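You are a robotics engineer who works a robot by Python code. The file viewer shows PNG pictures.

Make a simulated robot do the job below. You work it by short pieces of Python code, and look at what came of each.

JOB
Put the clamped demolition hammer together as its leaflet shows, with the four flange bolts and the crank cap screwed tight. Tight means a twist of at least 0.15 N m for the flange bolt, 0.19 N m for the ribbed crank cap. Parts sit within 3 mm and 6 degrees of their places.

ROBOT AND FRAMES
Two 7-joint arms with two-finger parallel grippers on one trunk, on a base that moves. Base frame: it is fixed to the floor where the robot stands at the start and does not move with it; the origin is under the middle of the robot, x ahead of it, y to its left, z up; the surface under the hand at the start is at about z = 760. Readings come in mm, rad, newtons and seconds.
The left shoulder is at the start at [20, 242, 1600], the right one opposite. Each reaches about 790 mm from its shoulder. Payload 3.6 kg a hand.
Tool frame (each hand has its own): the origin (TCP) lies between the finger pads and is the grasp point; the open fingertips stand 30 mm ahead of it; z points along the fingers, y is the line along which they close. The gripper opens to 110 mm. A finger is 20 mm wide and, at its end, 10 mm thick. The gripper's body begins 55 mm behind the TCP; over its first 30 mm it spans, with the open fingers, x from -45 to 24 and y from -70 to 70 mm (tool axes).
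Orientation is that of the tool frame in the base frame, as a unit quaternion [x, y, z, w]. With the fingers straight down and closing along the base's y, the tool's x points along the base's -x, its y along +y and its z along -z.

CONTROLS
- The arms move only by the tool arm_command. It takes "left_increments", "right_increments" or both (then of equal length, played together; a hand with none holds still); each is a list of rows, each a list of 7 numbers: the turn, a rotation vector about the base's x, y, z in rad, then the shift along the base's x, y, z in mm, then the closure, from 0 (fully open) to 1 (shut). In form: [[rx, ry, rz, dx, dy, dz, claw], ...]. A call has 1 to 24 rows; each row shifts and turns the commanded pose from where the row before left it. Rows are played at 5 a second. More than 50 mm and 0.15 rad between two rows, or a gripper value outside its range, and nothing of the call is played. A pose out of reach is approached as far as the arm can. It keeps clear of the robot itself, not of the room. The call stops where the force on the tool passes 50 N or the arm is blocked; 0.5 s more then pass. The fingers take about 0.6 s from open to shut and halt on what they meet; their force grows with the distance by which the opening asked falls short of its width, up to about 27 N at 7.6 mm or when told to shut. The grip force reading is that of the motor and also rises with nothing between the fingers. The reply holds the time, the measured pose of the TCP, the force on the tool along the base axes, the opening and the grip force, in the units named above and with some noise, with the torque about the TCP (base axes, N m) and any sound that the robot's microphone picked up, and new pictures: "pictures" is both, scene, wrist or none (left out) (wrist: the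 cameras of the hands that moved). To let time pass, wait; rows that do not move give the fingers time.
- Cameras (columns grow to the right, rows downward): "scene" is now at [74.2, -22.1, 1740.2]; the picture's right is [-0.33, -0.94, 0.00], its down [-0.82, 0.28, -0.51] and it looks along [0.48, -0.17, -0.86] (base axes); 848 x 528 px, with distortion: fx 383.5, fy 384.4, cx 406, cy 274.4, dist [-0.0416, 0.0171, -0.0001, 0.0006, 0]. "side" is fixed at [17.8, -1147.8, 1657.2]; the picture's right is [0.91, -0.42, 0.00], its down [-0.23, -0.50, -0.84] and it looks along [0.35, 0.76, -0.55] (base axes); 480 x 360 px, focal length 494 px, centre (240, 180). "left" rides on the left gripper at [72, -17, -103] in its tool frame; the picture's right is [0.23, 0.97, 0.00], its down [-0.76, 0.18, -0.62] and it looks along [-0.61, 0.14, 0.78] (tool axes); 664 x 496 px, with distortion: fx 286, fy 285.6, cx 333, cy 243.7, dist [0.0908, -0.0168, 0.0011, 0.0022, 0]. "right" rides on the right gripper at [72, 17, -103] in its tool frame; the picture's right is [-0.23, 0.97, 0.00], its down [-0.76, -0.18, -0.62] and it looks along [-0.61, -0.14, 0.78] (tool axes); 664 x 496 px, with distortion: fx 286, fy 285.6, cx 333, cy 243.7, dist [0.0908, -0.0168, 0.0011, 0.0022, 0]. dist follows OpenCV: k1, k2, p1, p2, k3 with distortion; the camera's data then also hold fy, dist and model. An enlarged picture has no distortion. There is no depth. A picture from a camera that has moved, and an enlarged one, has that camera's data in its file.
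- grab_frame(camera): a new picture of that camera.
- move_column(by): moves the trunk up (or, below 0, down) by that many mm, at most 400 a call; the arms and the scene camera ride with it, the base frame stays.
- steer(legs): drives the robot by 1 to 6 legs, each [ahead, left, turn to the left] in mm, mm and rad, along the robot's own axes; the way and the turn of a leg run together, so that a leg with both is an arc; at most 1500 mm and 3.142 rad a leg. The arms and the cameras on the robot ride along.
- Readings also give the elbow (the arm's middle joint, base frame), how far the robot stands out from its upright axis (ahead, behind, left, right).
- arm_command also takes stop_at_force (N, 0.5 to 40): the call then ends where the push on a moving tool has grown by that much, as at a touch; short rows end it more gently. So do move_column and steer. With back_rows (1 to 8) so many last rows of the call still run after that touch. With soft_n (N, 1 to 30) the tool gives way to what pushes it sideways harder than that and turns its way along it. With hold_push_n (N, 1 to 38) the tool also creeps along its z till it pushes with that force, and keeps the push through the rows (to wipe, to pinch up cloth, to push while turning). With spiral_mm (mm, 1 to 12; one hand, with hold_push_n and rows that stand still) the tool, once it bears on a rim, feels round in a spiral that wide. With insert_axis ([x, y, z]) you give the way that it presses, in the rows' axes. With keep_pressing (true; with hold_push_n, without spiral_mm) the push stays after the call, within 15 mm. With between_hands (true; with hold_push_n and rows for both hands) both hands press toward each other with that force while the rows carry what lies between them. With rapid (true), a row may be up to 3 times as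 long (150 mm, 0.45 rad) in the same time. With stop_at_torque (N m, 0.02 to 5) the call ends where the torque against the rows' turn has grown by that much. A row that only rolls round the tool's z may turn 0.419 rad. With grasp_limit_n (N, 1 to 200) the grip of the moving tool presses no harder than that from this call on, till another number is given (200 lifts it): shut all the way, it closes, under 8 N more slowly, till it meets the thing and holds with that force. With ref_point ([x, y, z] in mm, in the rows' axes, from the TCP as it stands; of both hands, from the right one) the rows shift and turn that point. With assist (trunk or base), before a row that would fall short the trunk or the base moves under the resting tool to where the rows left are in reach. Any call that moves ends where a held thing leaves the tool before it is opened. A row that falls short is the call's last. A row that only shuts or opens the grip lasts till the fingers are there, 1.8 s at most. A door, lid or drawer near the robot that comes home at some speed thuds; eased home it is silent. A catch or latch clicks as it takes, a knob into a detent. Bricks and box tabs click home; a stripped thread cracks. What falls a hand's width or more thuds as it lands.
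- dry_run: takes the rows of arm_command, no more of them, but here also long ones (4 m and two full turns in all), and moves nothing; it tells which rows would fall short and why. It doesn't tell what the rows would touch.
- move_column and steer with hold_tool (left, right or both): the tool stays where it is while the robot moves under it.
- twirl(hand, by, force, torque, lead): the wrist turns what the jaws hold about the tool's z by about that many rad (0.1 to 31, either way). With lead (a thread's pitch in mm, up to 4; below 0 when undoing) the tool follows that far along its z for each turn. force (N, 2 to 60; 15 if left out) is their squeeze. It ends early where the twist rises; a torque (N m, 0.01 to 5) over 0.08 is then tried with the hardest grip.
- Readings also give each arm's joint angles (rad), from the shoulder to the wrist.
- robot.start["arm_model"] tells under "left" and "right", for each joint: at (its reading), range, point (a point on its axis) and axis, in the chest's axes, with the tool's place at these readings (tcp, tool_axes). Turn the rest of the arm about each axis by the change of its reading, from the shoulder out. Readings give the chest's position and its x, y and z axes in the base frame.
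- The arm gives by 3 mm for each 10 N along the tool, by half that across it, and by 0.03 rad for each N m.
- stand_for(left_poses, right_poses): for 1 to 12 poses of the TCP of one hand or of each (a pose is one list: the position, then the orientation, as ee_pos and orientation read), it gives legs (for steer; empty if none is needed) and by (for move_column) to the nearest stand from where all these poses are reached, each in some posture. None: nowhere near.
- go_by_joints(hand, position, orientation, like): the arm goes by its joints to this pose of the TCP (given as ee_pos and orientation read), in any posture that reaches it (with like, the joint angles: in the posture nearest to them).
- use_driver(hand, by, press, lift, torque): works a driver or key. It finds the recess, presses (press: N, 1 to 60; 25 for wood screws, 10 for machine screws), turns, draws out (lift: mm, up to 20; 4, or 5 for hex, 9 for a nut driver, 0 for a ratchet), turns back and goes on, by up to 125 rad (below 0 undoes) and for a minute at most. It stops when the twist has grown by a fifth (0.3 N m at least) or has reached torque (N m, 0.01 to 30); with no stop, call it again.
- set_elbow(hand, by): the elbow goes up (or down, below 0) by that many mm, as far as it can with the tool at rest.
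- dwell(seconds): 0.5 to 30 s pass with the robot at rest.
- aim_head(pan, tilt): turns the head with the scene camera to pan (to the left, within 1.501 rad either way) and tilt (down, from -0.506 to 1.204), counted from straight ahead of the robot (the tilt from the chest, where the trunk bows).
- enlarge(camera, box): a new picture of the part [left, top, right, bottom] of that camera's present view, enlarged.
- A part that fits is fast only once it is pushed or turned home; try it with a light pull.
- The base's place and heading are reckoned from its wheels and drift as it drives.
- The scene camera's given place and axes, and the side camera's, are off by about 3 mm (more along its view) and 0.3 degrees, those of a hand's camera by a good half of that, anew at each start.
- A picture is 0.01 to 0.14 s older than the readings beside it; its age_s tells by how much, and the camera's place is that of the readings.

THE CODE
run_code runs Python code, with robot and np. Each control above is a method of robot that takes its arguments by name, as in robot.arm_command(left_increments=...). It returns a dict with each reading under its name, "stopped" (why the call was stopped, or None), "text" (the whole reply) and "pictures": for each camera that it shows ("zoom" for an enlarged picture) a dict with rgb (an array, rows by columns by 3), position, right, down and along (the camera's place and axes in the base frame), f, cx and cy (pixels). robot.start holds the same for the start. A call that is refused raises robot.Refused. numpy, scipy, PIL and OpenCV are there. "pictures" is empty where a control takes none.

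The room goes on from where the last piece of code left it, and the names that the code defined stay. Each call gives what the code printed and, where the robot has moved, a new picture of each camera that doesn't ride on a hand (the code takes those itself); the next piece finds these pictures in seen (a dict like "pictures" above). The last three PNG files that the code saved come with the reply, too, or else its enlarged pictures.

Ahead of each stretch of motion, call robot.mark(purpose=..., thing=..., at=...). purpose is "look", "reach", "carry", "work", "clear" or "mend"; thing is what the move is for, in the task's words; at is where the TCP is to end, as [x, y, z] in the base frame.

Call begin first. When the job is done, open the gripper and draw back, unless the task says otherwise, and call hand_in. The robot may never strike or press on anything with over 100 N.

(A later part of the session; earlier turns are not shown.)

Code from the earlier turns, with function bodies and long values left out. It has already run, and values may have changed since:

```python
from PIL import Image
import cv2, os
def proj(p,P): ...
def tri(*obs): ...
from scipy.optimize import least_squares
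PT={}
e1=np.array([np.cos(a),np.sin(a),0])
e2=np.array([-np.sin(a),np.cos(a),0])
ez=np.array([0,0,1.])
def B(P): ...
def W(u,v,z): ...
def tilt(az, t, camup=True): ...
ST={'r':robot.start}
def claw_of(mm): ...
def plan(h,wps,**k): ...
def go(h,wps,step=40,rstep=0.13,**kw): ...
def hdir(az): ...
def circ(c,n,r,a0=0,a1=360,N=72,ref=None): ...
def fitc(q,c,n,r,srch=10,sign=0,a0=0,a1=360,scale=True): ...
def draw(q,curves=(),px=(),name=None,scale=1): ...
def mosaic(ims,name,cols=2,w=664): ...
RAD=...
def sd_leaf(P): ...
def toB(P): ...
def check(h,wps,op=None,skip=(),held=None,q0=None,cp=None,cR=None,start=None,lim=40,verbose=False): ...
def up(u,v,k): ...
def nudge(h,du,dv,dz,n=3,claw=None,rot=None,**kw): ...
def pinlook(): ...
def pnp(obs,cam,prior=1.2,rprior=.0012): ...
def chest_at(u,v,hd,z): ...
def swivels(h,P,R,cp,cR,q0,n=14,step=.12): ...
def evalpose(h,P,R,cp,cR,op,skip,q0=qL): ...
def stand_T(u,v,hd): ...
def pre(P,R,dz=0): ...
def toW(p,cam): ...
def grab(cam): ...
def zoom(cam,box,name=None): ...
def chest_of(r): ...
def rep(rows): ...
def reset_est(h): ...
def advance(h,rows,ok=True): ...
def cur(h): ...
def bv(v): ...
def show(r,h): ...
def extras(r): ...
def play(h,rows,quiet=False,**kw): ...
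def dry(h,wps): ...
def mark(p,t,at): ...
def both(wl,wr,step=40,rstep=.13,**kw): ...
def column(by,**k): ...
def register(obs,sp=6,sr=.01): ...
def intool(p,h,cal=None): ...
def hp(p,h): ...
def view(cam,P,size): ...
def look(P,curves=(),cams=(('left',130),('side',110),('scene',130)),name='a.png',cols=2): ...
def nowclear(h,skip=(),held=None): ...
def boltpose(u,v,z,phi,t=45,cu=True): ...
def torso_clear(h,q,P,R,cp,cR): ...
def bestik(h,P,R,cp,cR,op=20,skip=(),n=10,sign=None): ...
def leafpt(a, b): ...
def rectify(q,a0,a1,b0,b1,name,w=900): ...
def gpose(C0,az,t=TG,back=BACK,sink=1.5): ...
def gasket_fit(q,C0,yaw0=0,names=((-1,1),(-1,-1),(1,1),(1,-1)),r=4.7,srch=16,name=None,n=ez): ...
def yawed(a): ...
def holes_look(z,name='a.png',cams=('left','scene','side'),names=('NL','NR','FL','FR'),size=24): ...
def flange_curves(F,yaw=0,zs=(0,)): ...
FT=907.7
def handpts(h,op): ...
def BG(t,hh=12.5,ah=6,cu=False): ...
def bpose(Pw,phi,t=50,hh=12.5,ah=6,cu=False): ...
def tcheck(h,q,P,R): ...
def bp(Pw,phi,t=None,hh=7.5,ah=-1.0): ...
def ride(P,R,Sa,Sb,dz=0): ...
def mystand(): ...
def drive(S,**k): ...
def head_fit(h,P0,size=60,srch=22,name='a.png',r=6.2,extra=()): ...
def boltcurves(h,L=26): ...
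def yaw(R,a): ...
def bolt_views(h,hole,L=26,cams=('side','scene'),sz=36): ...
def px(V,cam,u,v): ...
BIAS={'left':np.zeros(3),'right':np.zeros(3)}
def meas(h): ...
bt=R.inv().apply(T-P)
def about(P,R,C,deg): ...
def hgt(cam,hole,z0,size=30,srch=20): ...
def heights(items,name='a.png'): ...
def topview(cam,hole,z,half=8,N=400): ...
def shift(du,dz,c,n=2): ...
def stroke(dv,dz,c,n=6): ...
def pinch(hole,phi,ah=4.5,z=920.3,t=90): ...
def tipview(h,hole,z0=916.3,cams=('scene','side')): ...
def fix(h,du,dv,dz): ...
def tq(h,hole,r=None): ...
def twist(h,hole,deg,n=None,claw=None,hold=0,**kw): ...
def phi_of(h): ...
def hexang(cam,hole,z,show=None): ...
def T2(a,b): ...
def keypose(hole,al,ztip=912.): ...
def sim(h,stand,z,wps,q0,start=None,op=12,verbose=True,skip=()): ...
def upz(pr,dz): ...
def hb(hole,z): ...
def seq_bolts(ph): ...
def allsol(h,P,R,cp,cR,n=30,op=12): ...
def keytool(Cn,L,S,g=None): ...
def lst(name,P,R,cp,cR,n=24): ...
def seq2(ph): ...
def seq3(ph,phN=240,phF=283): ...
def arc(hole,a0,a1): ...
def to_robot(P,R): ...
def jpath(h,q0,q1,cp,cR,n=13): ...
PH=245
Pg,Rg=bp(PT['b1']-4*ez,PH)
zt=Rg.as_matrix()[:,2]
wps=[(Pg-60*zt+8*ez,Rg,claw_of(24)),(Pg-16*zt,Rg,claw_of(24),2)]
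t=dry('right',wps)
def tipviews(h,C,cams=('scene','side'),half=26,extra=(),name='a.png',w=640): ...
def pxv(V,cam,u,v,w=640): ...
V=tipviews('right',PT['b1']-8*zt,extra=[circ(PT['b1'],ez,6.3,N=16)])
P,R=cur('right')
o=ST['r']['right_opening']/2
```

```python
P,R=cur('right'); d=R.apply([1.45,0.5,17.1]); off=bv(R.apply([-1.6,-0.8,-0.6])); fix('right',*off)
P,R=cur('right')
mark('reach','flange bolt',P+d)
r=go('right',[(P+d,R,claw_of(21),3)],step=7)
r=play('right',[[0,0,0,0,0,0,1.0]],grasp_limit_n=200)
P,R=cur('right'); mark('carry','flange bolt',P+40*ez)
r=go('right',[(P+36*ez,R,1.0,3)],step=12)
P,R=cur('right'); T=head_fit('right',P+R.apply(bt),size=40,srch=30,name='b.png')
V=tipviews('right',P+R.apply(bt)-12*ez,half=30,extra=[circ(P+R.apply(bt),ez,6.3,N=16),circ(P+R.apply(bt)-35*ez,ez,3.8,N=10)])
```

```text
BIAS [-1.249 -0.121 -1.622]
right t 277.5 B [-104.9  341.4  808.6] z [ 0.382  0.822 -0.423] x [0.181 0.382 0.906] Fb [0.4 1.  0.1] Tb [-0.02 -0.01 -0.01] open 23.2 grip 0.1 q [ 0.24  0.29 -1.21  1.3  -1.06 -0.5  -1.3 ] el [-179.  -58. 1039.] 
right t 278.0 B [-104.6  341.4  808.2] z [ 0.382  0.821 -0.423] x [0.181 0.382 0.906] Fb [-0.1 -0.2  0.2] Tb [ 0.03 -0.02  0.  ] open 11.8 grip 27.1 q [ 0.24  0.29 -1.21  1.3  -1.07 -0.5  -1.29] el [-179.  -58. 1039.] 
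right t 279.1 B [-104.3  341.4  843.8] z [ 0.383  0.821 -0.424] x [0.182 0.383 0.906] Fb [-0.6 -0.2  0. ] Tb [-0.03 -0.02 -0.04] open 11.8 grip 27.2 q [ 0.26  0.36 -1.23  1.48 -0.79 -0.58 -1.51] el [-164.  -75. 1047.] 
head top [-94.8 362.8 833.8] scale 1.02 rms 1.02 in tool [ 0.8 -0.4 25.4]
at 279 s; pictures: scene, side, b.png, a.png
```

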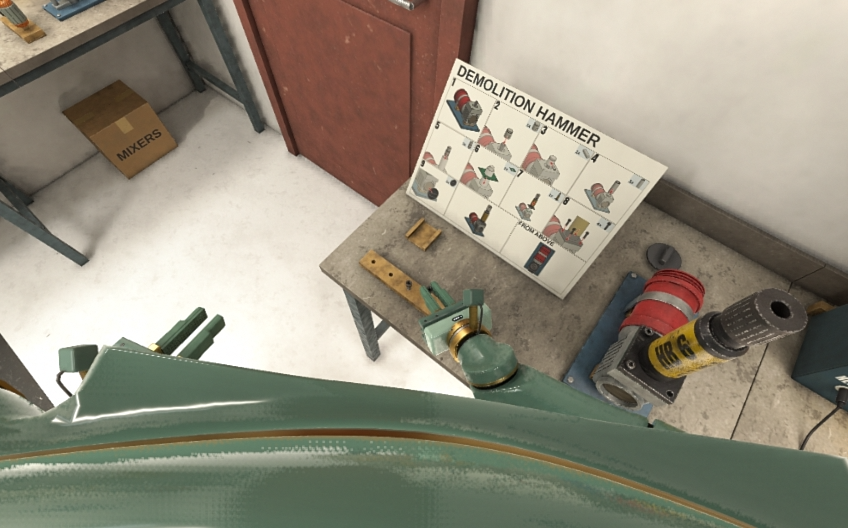

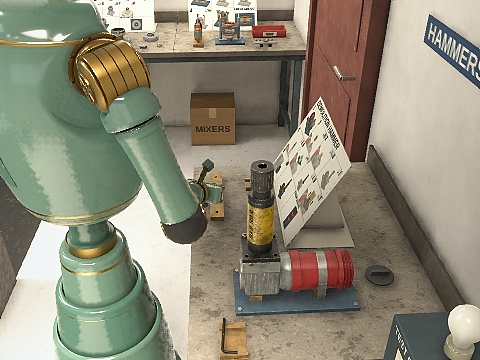

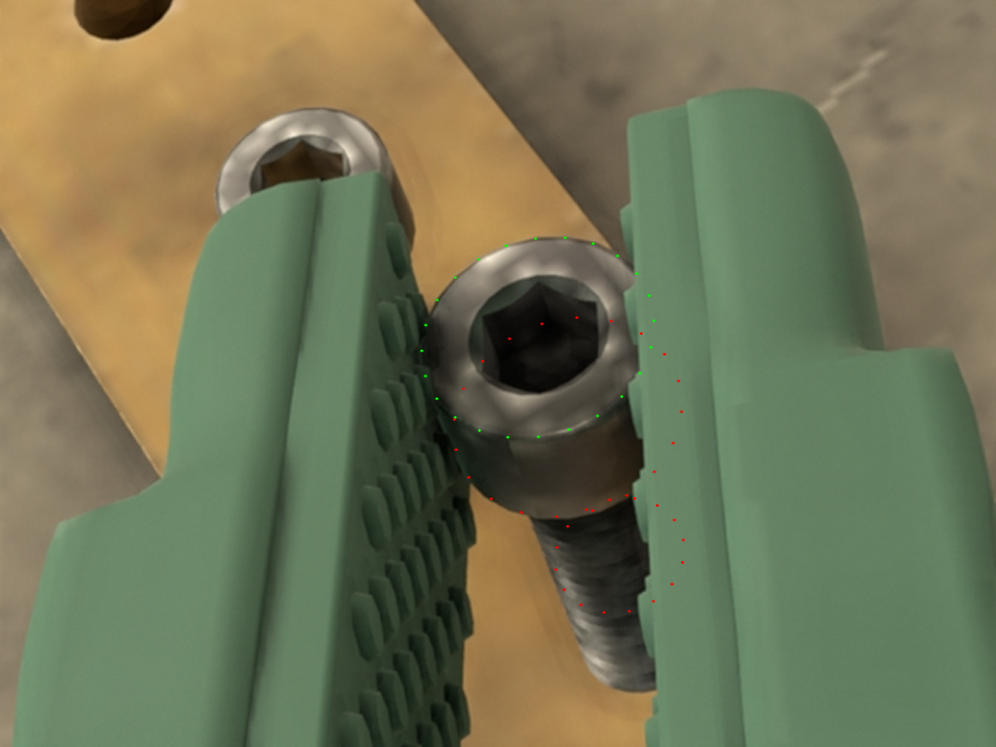

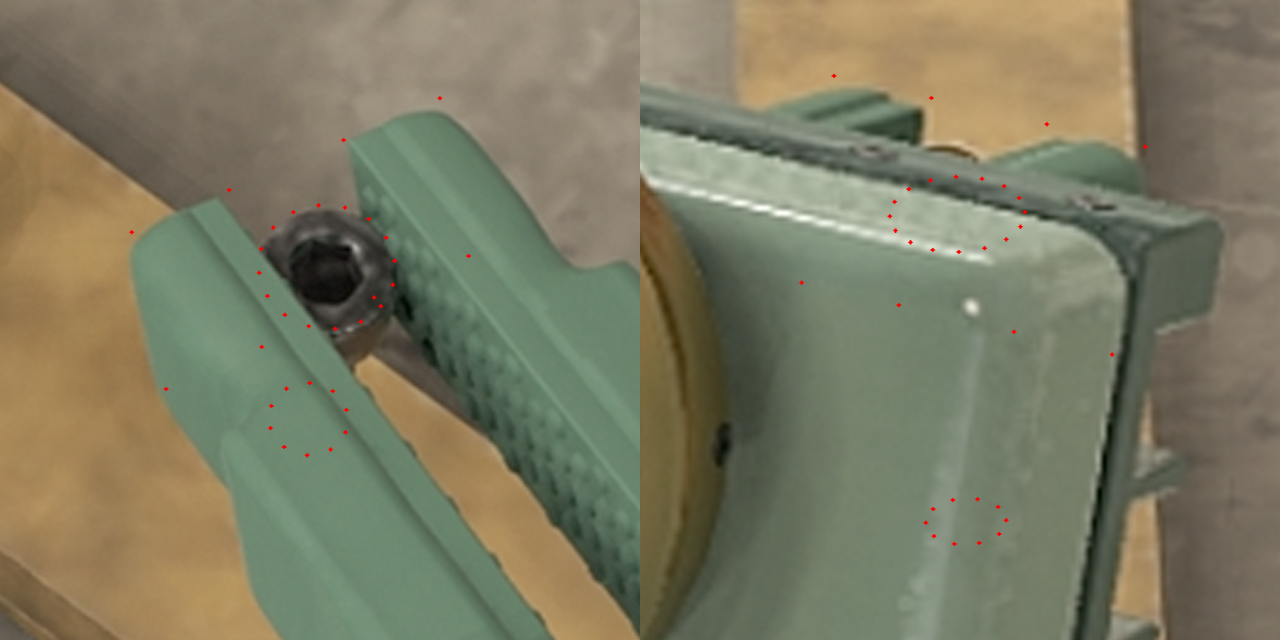

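```python
P,R=cur('right'); bt=np.array([0.8,-0.2,25.4]); bax=R.inv().apply(-ez); print(bax)
def btop(T,phi): R=tilt(phi+180,65,True); return np.array(T)-R.apply(bt),R
PHF=284
Tl=hb('hFR',950)+16*hdir(PHF)
wps=[(*btop(W(-105,120,900),238),1.),(*btop(W(-85,-45,950),248),1.),(*btop(W(0,-68,953),276),1.),(*btop(Tl,PHF),1.)]
held=np.array([bt,bt+18*bax,bt+36*bax])
check('right',wps+[(*btop(hb('hFR',946),PHF),1.),(*btop(hb('hFR',921.5),PHF),1.)],op=12,held=held[:1],verbose=True)
rows=plan('right',wps+[(*btop(hb('hFR',946),PHF),1.),(*btop(hb('hFR',921.5),PHF),1.)],step=40,rstep=.13); print(len(rows))
print(robot.dry_run(right_increments=rep(rows[:24]))['text'])
```

```text
[-0.906  0.003  0.424]
0 [-105.3  322.4  849. ] [ 0.22  0.41 -1.23  1.56 -0.78 -0.6  -1.51] el [-161.  -96. 1049.] 
4 [-109.4  246.4  869.9] [ 0.09  0.62 -1.18  1.8  -0.83 -0.66 -1.46] el [-165. -168. 1071.] 
8 [-113.4  170.4  890.7] [-0.07  0.83 -1.12  1.98 -0.95 -0.71 -1.31] el [-169. -232. 1109.] 
12 [-116.4   94.5  911.7] [-0.24  1.04 -1.06  2.09 -1.15 -0.78 -1.05] el [-166. -282. 1164.] 
16 [-105.8   19.6  934.1] [-0.33  1.32 -1.06  2.11 -1.44 -0.83 -0.63] el [-135. -309. 1240.] 
20 [-95.2 -55.3 956.6] [-0.41  1.55 -1.11  2.04 -1.66 -1.03 -0.23] el [-108. -310. 1305.] 
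24 [-28.8 -83.2 962. ] [-0.31  1.61 -0.95  1.75 -2.32 -1.02  0.44] el [ -95. -304. 1322.] 
28 [ 42.4 -69.8 959.6] [ 0.62  1.43 -1.56  1.38 -2.8  -1.29  1.02] el [ -75. -282. 1278.] 
ik err 0.001 q [ 0.64  1.34 -1.61  1.32 -2.77 -1.26  0.96]
   ('fing', 'barrel') (2.1, [39.0, -56.0, 932.0])
   ('held', 'barrel') (13.8, [39.0, -56.0, 932.0])
   ('fing', 'house') (16.8, [39.0, -56.0, 932.0])
   ('held', 'house') (28.5, [39.0, -56.0, 932.0])
   ('fing', 'bolts') (31.7, [-105.0, 322.0, 849.0])
   ('fing', 'motor') (32.3, [39.0, -56.0, 932.0])
   ('body', 'barrel') (39.5, [-108.0, 38.0, 928.0])
18
every row is in reach
at 279 s; pictures: scene, side
```

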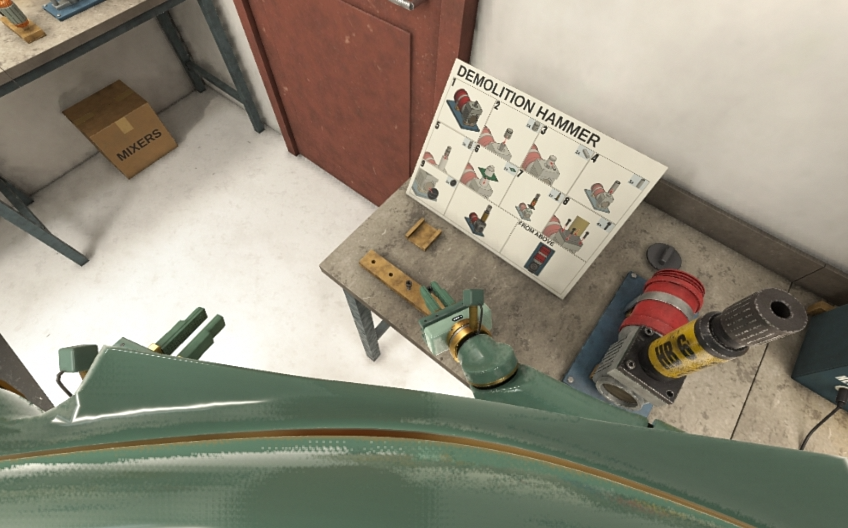

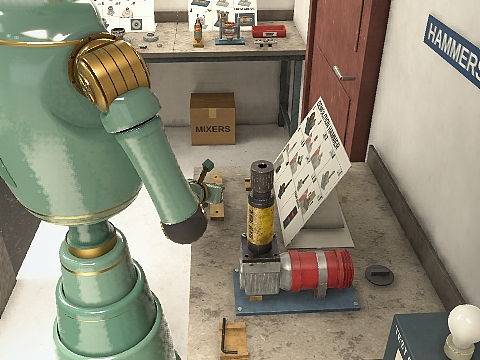

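```python
mark('carry','flange bolt',btop(hb('hFR',921.5),PHF)[0])
BIAS['right'][:]=0
r=go('right',wps,step=36,rstep=.12)
def hloc(h,names,srch=30,size=30,apply=True,name='a.png'):
    """place the hand from landmarks in its camera"""
    obs=[];ims=[]
    for n in names:
        q=view(h,PT[n],size); c,s,e,uv=fitc(q,PT[n],ez,RAD[n],srch,sign=-1 if n in('boltL','boltR') else 1); obs.append((q,PT[n],c))
        im=draw(q,[circ(PT[n],ez,RAD[n],N=12)],px=[uv[::3],c]); x,y=int(c[0]),int(c[1]); k=int(max(np.ptp(uv[:,0]),np.ptp(uv[:,1]))*.9+25); ims.append(np.pad(im,((k,k),(k,k),(0,0)))[y:y+2*k,x:x+2*k])
        print(n,'r',round(s*RAD[n],2),'rms',round(e,2),'off',(c-proj(q,PT[n])).round(1))
    def f(x): return np.concatenate([(proj(q,X-x)-c)/1.0 for q,X,c in obs]+[x/2.5])
    s=least_squares(f,np.zeros(3)); print('hand offset',bv(s.x),'res',s.fun[:-3].round(1),'sd',np.sqrt(np.diag(np.linalg.inv(s.jac.T@s.jac))).round(2))
    mosaic(ims,name,len(ims),400)
    if apply: fix(h,*bv(s.x))
    return s.x
g=hp(grab('right'),'right'); draw(g,[PT[n] for n in('hFR','hNR','tNL','tFL','boltR')],name='b.png',scale=1.5)
x=hloc('right',['hFR','hNR'],apply=False)
```

```text
right t 283.7 B [ 42.2 -71.8 961.1] z [-0.217  0.88  -0.423] x [-0.102  0.411  0.906] Fb [-0.3 -0.6  0.3] Tb [-0.01 -0.02  0.01] open 11.8 grip 27.1 q [ 0.28  1.42 -1.17  1.38 -2.88 -1.29  1.07] el [ -83. -286. 1275.] 
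hFR r 4.33 rms 0.63 off [-30.3  29.3]
hNR r 4.66 rms 0.67 off [ 7.6 -1.4]
hand offset [ 5.837 -4.534 11.181] res [  1.2 -14.5  -1.2  15.7] sd [0.12 0.32 0.46]
at 284 s; pictures: scene, side, b.png, a.png
```

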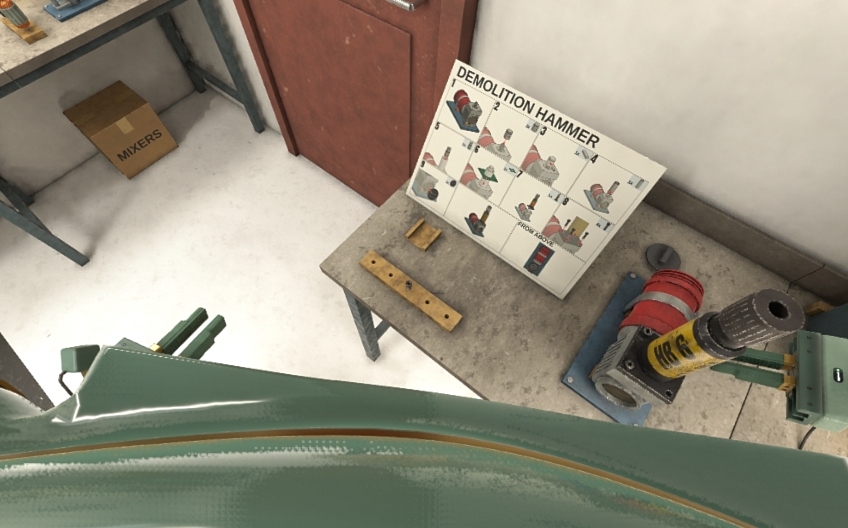

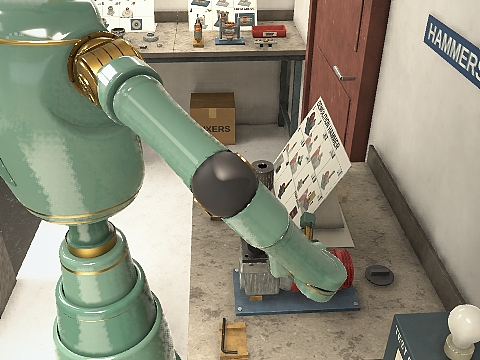

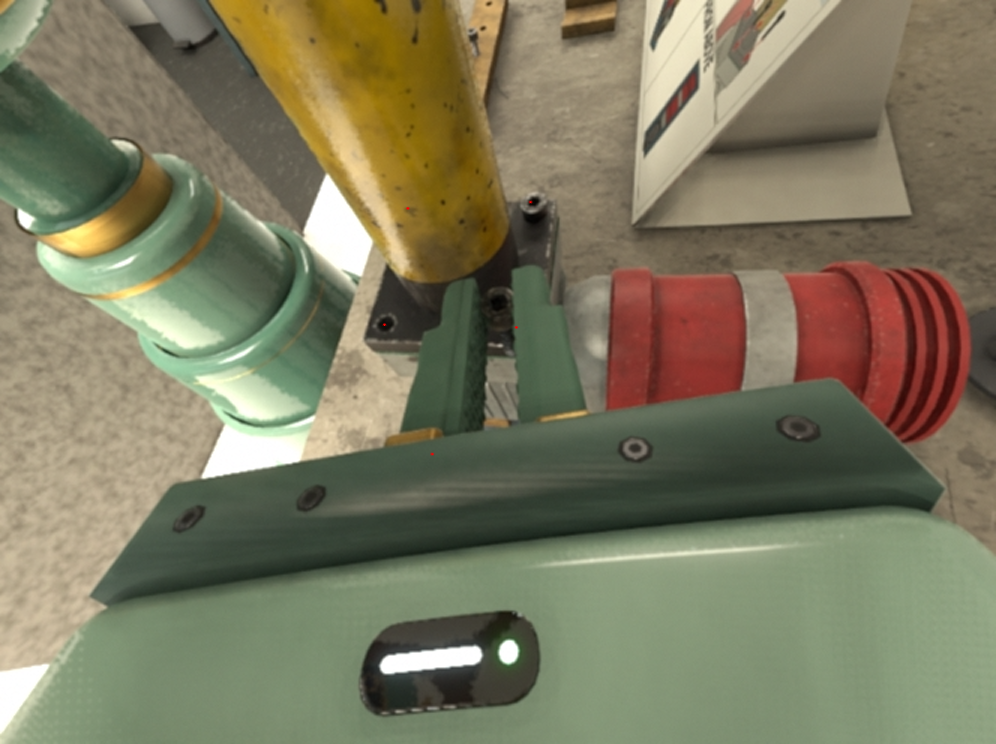

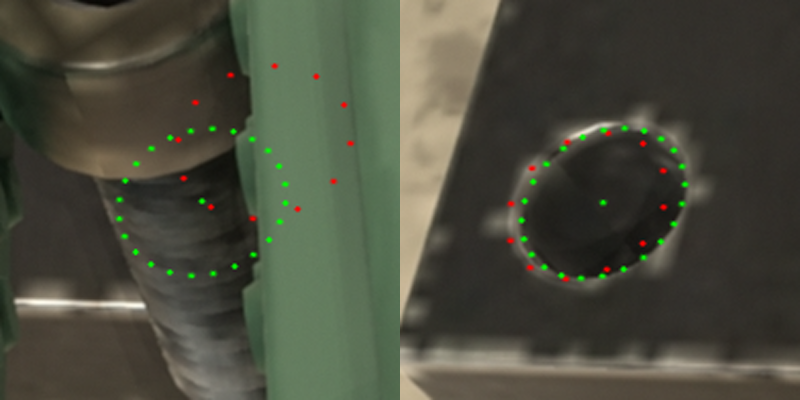

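```python
x=hloc('right',['hNR','tFL'],apply=False)
P,R=cur('right'); T=head_fit('right',P+R.apply(bt),size=40,srch=20,name=None)
q=view('right',hb('hFR',FT)-15*e1,90)
fl=[W(u,-41,FT) for u in np.arange(-41,42,4)]+[W(41,v,FT) for v in np.arange(-41,42,4)]+[W(-41,v,FT) for v in np.arange(-41,42,4)]
draw(q,[np.array(fl)-x,circ(hb('hFR',FT)-x,ez,4.5,N=16),circ(hb('hNR',FT)-x,ez,4.5,N=16),circ(T+35*R.apply(bax),ez,3.8,N=12)],name='b.png',scale=2)
```

```text
hNR r 4.66 rms 0.65 off [ 7.6 -1.4]
tFL r 3.73 rms 0.27 off [13.6  0.9]
hand offset [-1.443  0.291 -0.375] res [ 1.8  2.2 -1.9 -2.2] sd [0.09 0.26 0.28]
head top [ 36.1 -48.8 951. ] scale 1.023 rms 0.95 in tool [ 1.  -0.4 25.8]
at 284 s; pictures: a.png, b.png
```

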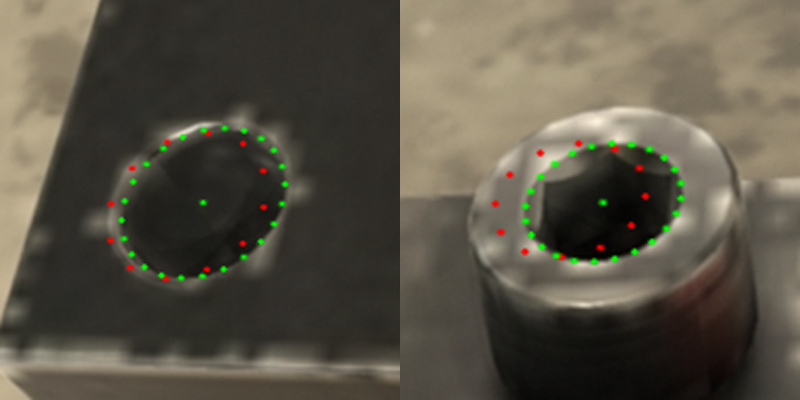

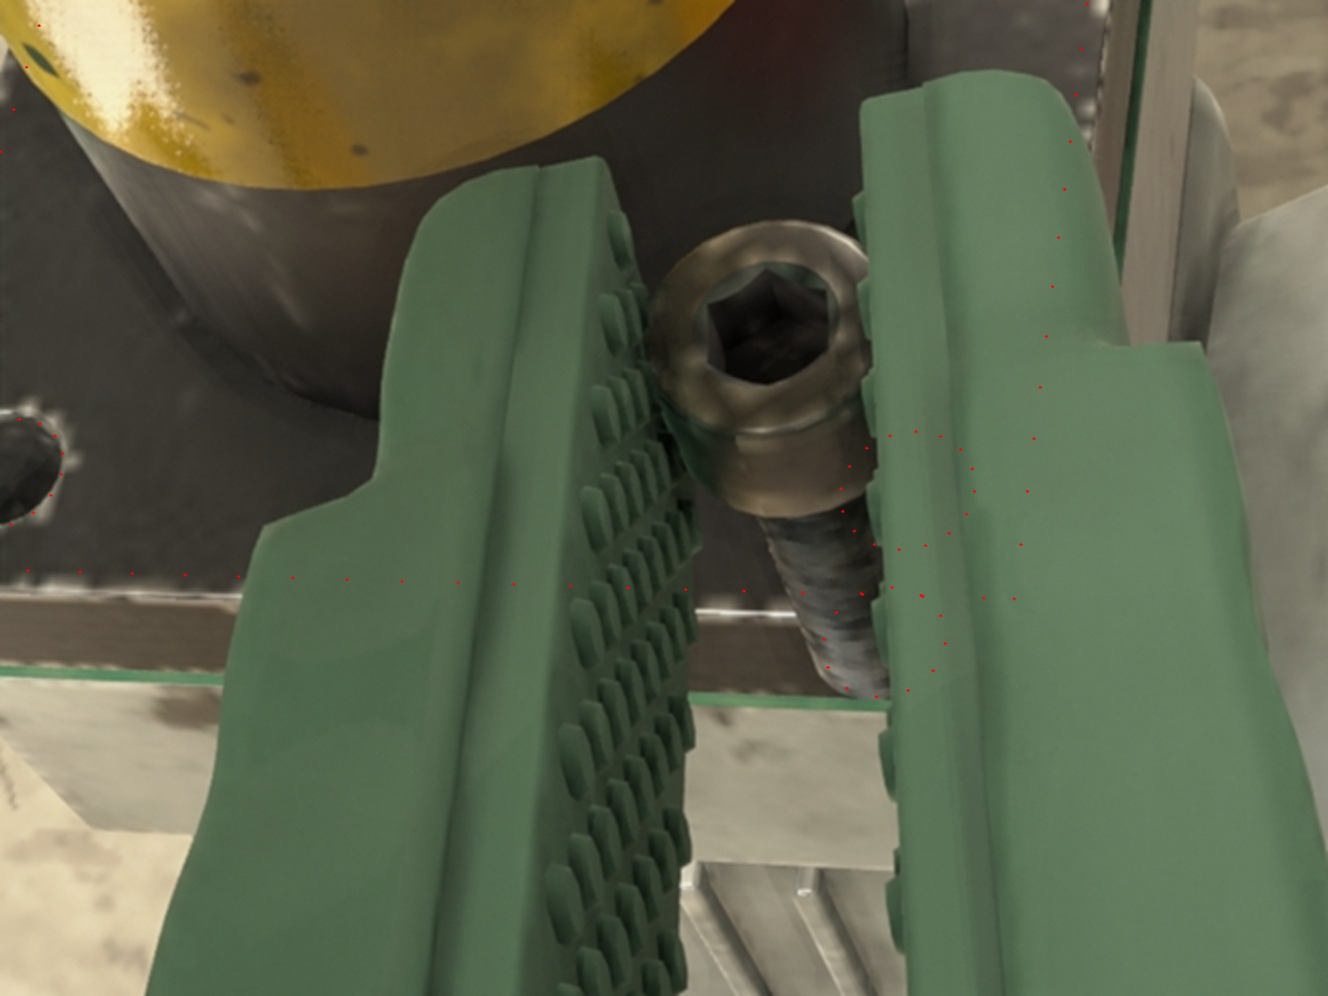

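```python
fix('right',*bv(x)); bt=np.array([0.9,-0.35,25.6])
mark('carry','flange bolt',btop(hb('hFR',921.5),PHF)[0])
r=go('right',[(*btop(hb('hFR',946),PHF),1.,3)],step=7)
x=hloc('right',['hNR','tFL'],apply=False)
P,R=cur('right'); T=P+R.apply(bt); print(B(T+x))
q=view('right',hb('hFR',FT),40)
draw(q,[circ(hb('hFR',FT)-x,ez,4.5,N=24),circ(T+35*R.apply(bax),ez,3.8,N=12)],name='b.png',scale=1.5)
```

```text
BIAS [-1.272  0.499 -0.744]
right t 284.8 B [ 39.1 -55.8 956. ] z [-0.218  0.88  -0.423] x [-0.102  0.41   0.906] Fb [0.1 0.7 0. ] Tb [ 0.    0.   -0.02] open 11.8 grip 27.1 q [ 0.42  1.4  -1.32  1.4  -2.88 -1.23  1.05] el [ -78. -281. 1271.] 
hNR r 4.66 rms 0.7 off [-13.9   6.2]
tFL r 3.72 rms 0.51 off [-8.   8.3]
hand offset [ 0.864  1.234 -0.425] res [ 1.8  2.  -1.8 -2.1] sd [0.09 0.22 0.25]
[ 33.9 -31.8 945.5]
at 285 s; pictures: scene, side, a.png, b.png
```

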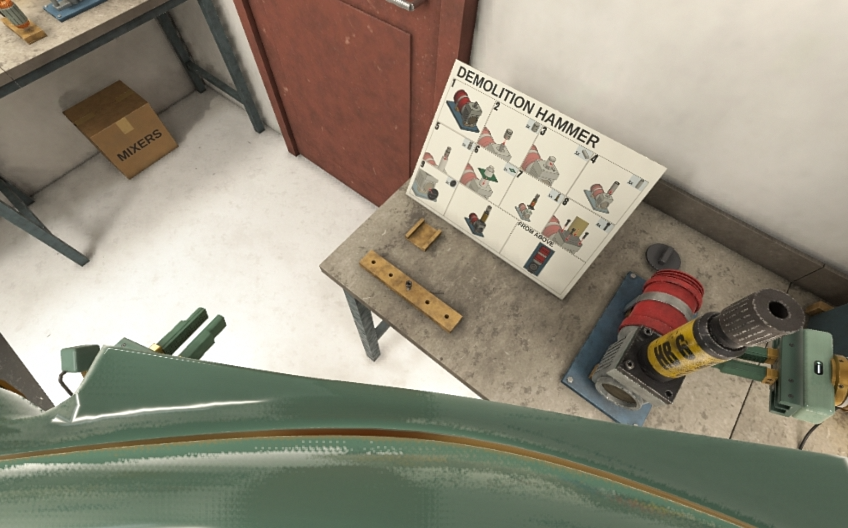

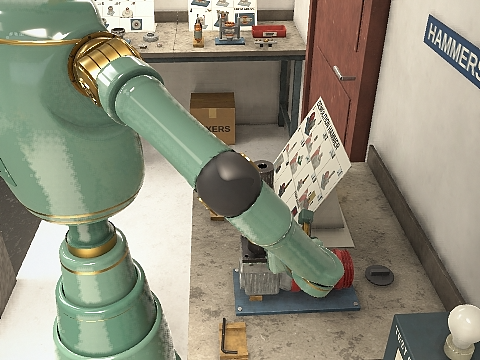

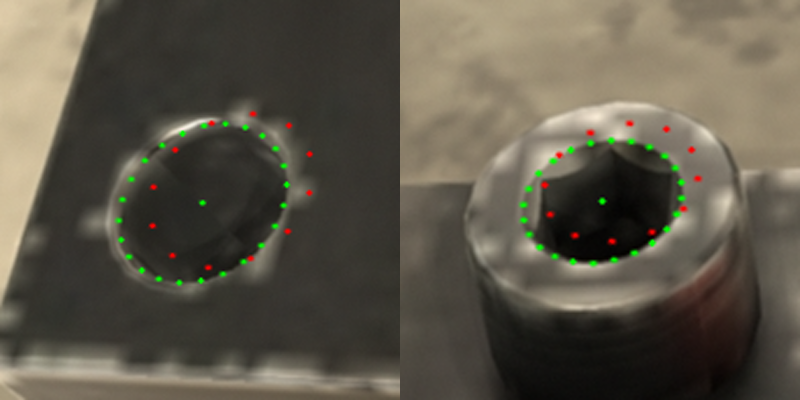

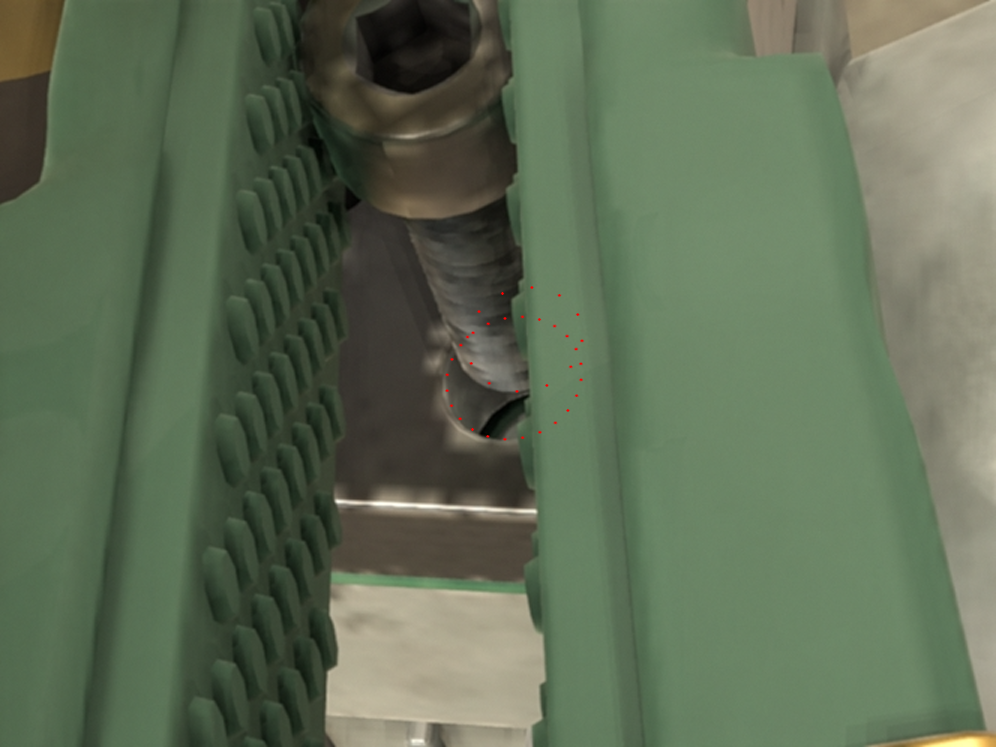

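```python
fix('right',*bv(x))
r=nudge('right',-0.8,-1.2,-1.3,2)
x=hloc('right',['hNR','tFL'],apply=False)
P,R=cur('right'); T=P+R.apply(bt); print(B(T+x))
q=view('right',hb('hFR',FT),40)
draw(q,[circ(hb('hFR',FT)-x,ez,4.5,N=24),circ(T+35*R.apply(bax),ez,3.8,N=12)],name='b.png',scale=1.5)
```

```text
BIAS [-0.576  1.323 -1.065]
right t 285.5 B [ 39.2 -55.5 954.1] z [-0.217  0.88  -0.423] x [-0.103  0.41   0.906] Fb [-0.4  0.1 -0.6] Tb [ 0.01  0.01 -0.02] open 11.8 grip 26.9 q [ 0.42  1.4  -1.32  1.4  -2.88 -1.24  1.04] el [ -79. -281. 1269.] 
hNR r 4.65 rms 0.66 off [-3.8 -6.4]
tFL r 3.7 rms 0.51 off [ 1.  -2.9]
hand offset [ 0.054 -0.247 -0.497] res [ 1.8  2.2 -1.9 -2.2] sd [0.09 0.22 0.25]
[ 33.3 -32.9 943.6]
at 286 s; pictures: scene, side, a.png, b.png
```

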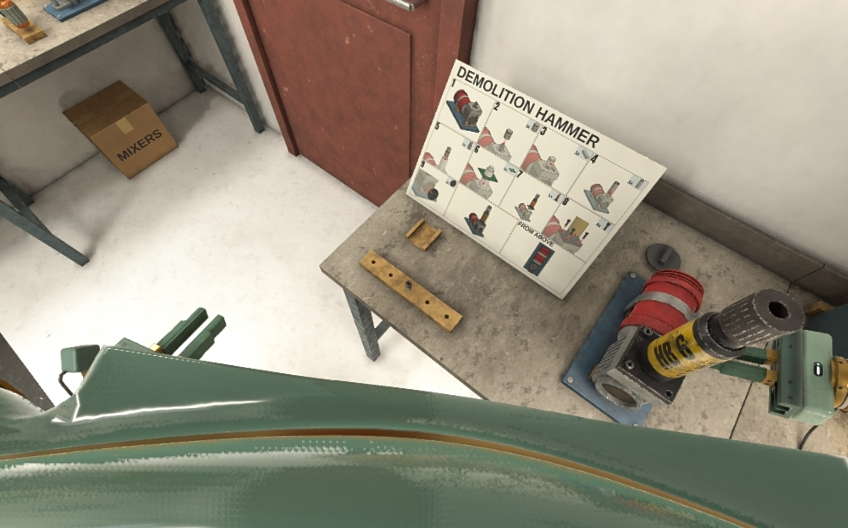

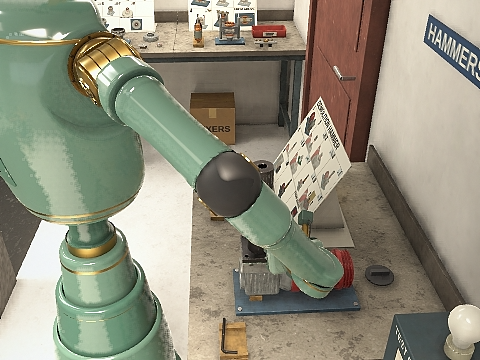

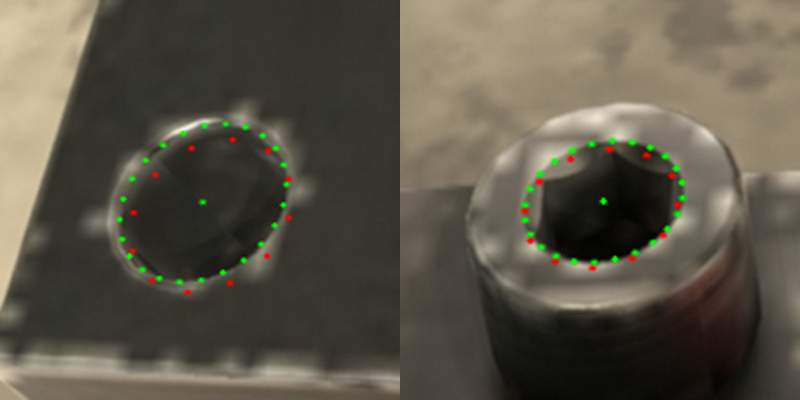

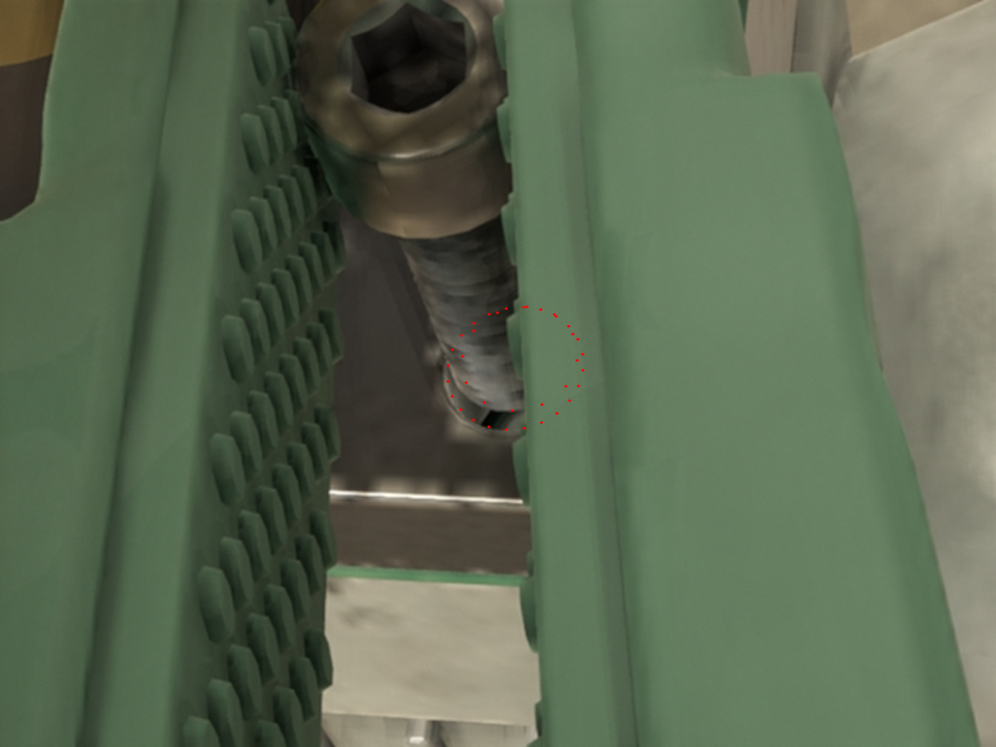

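```python
fix('right',*bv(x))
rows=[[0,0,0,0,0,-1.5,1.]]*2+[[0,0,0,0,0,-2.6,1.]]*6+[[0,0,0,0,0,-1.3,1.]]*5
r=play('right',rows,stop_at_force=4)
x=hloc('right',['hNR','tFL'],apply=False)
P,R=cur('right'); T=P+R.apply(bt); print(B(T+x))
q=view('right',hb('hFR',FT),40)
draw(q,[circ(hb('hFR',FT)-x,ez,4.5,N=24)],name='b.png',scale=1.2)
```

```text
BIAS [-0.938 -0.226 -0.895]
right t 287.9 B [ 38.9 -55.8 938.6] z [-0.216  0.88  -0.423] x [-0.104  0.409  0.906] Fb [-0.1 -0.3  1.3] Tb [0.05 0.01 0.03] open 11.8 grip 26.8 q [ 0.41  1.35 -1.32  1.34 -2.87 -1.25  1.03] el [ -78. -278. 1255.] STOP stopped in row 9 (right hand): the force on the tool changed by as much as was asked; the commanded pose now lies on the row's line, as far along as the tool got
hNR r 4.66 rms 0.78 off [-4.3 -7.6]
tFL r 3.73 rms 0.28 off [ 2.6 -5.5]
hand offset [-0.185 -0.097 -0.874] res [ 1.9  2.2 -1.9 -2.3] sd [0.08 0.2  0.21]
[ 32.8 -33.1 927.8]
at 288 s; pictures: scene, side, a.png, b.png
```

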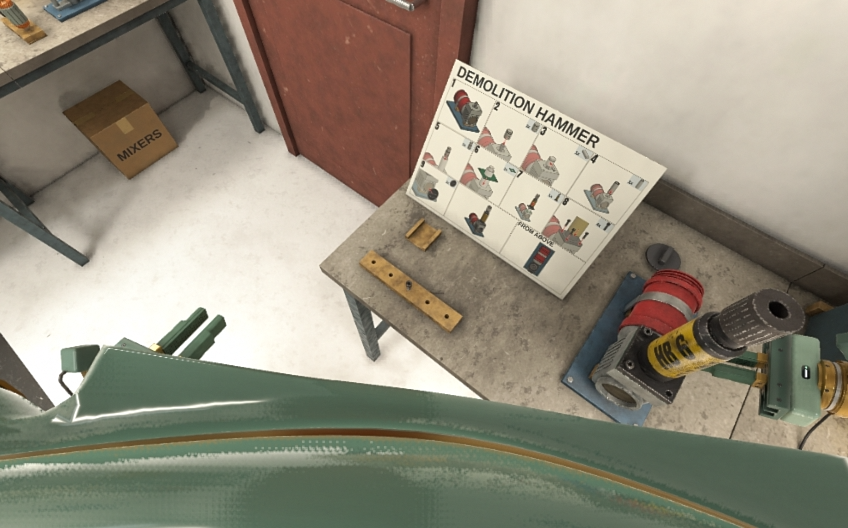

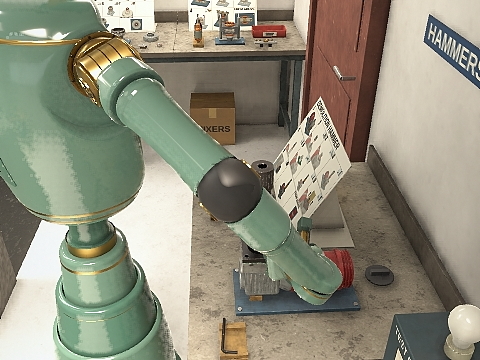

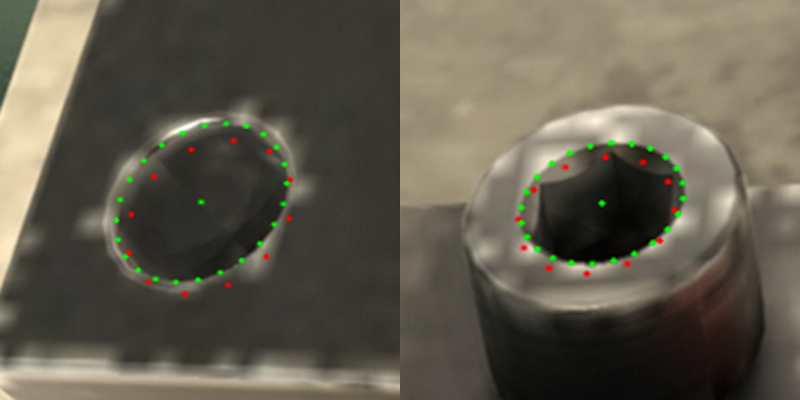

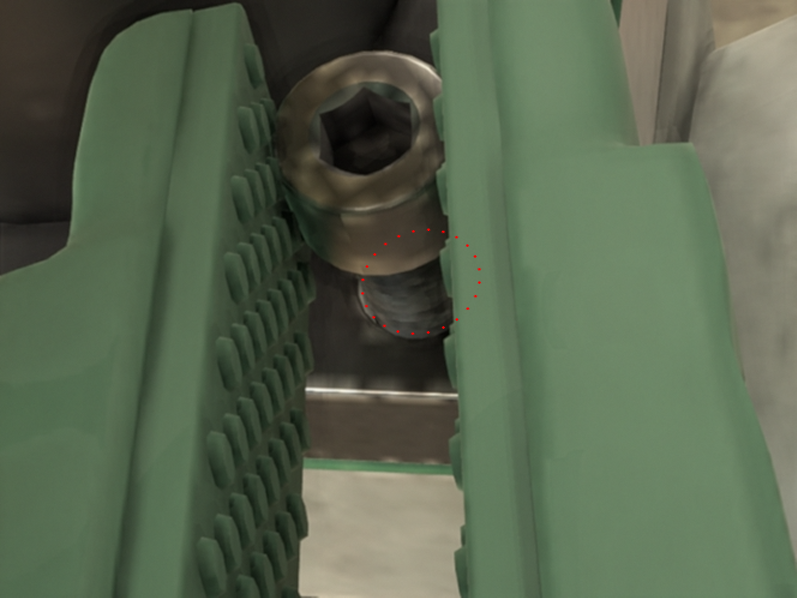

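```python
fix('right',*bv(x)); P,R=cur('right'); T=head_fit('right',P+R.apply(bt),size=30,srch=20,name=None)
q=view('right',hb('hFR',FT+4),14); q=dict(q); q['rgb']=np.clip(255*(np.asarray(q['rgb'])/255.)**.6,0,255).astype(np.uint8)
draw(q,[circ(hb('hFR',FT),ez,4.5,N=24),circ(np.r_[T[:2],FT],ez,4,N=48)],name='b.png',scale=2)
```

```text
BIAS [-1.123 -0.323 -1.77 ]
head top [ 32.7 -32.8 927.8] scale 1.022 rms 1.0 in tool [ 1.  -0.4 25.8]
at 288 s; pictures: b.png
```

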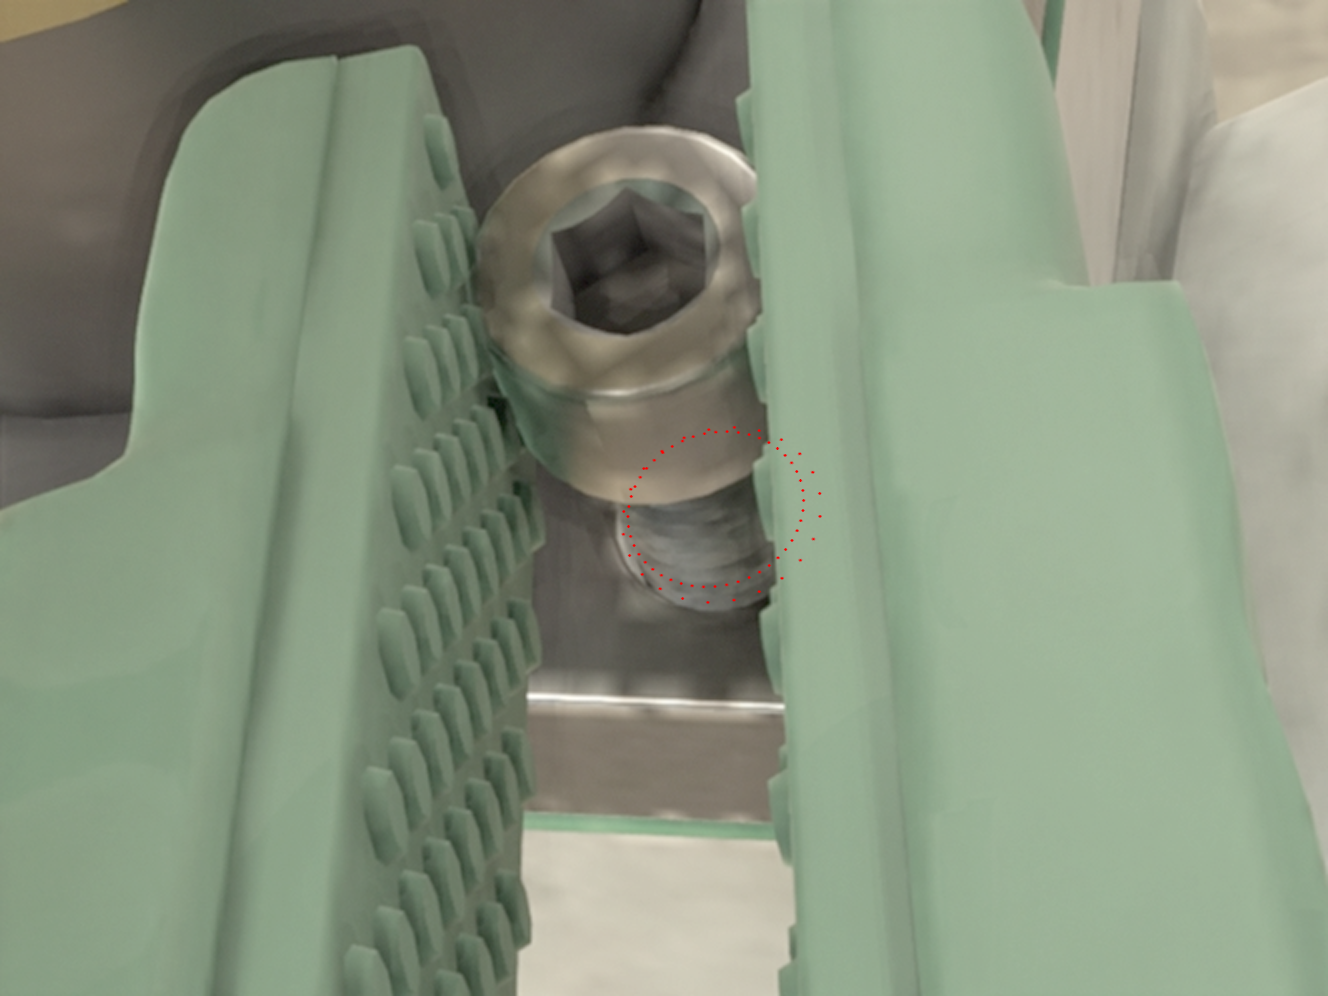

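```python
rows=[[0,0,0,*map(float,0.2*e1+0.5*e2+0.2*ez),1.]]*2+[[0,0,0,0,0,-1.3,1.]]*8
r=play('right',rows,stop_at_force=4)
x=hloc('right',['hNR','tFL'],apply=False)
P,R=cur('right'); T=P+R.apply(bt); print(B(T+x))
q=view('right',hb('hFR',FT),40)
draw(q,[circ(hb('hFR',FT)-x,ez,4.5,N=24)],name='b.png',scale=1.2)
```

```text
right t 290.5 B [ 38.7 -55.  928.7] z [-0.222  0.88  -0.421] x [-0.103  0.408  0.907] Fb [-0.4 -0.1  1.5] Tb [ 0.01  0.02 -0.03] open 11.8 grip 26.7 q [ 0.41  1.32 -1.32  1.3  -2.87 -1.27  1.03] el [ -75. -272. 1249.] STOP stopped in row 10 (right hand): the force on the tool changed by as much as was asked; the commanded pose now lies on the row's line, as far along as the tool got
hNR r 4.61 rms 0.83 off [-1.5  6.5]
tFL r 3.71 rms 0.26 off [-0.8 16.2]
hand offset [0.468 0.334 1.171] res [ 2.5  3.1 -2.6 -3.2] sd [0.08 0.19 0.19]
[ 33.1 -31.9 919.9]
at 291 s; pictures: scene, side, a.png, b.png
```

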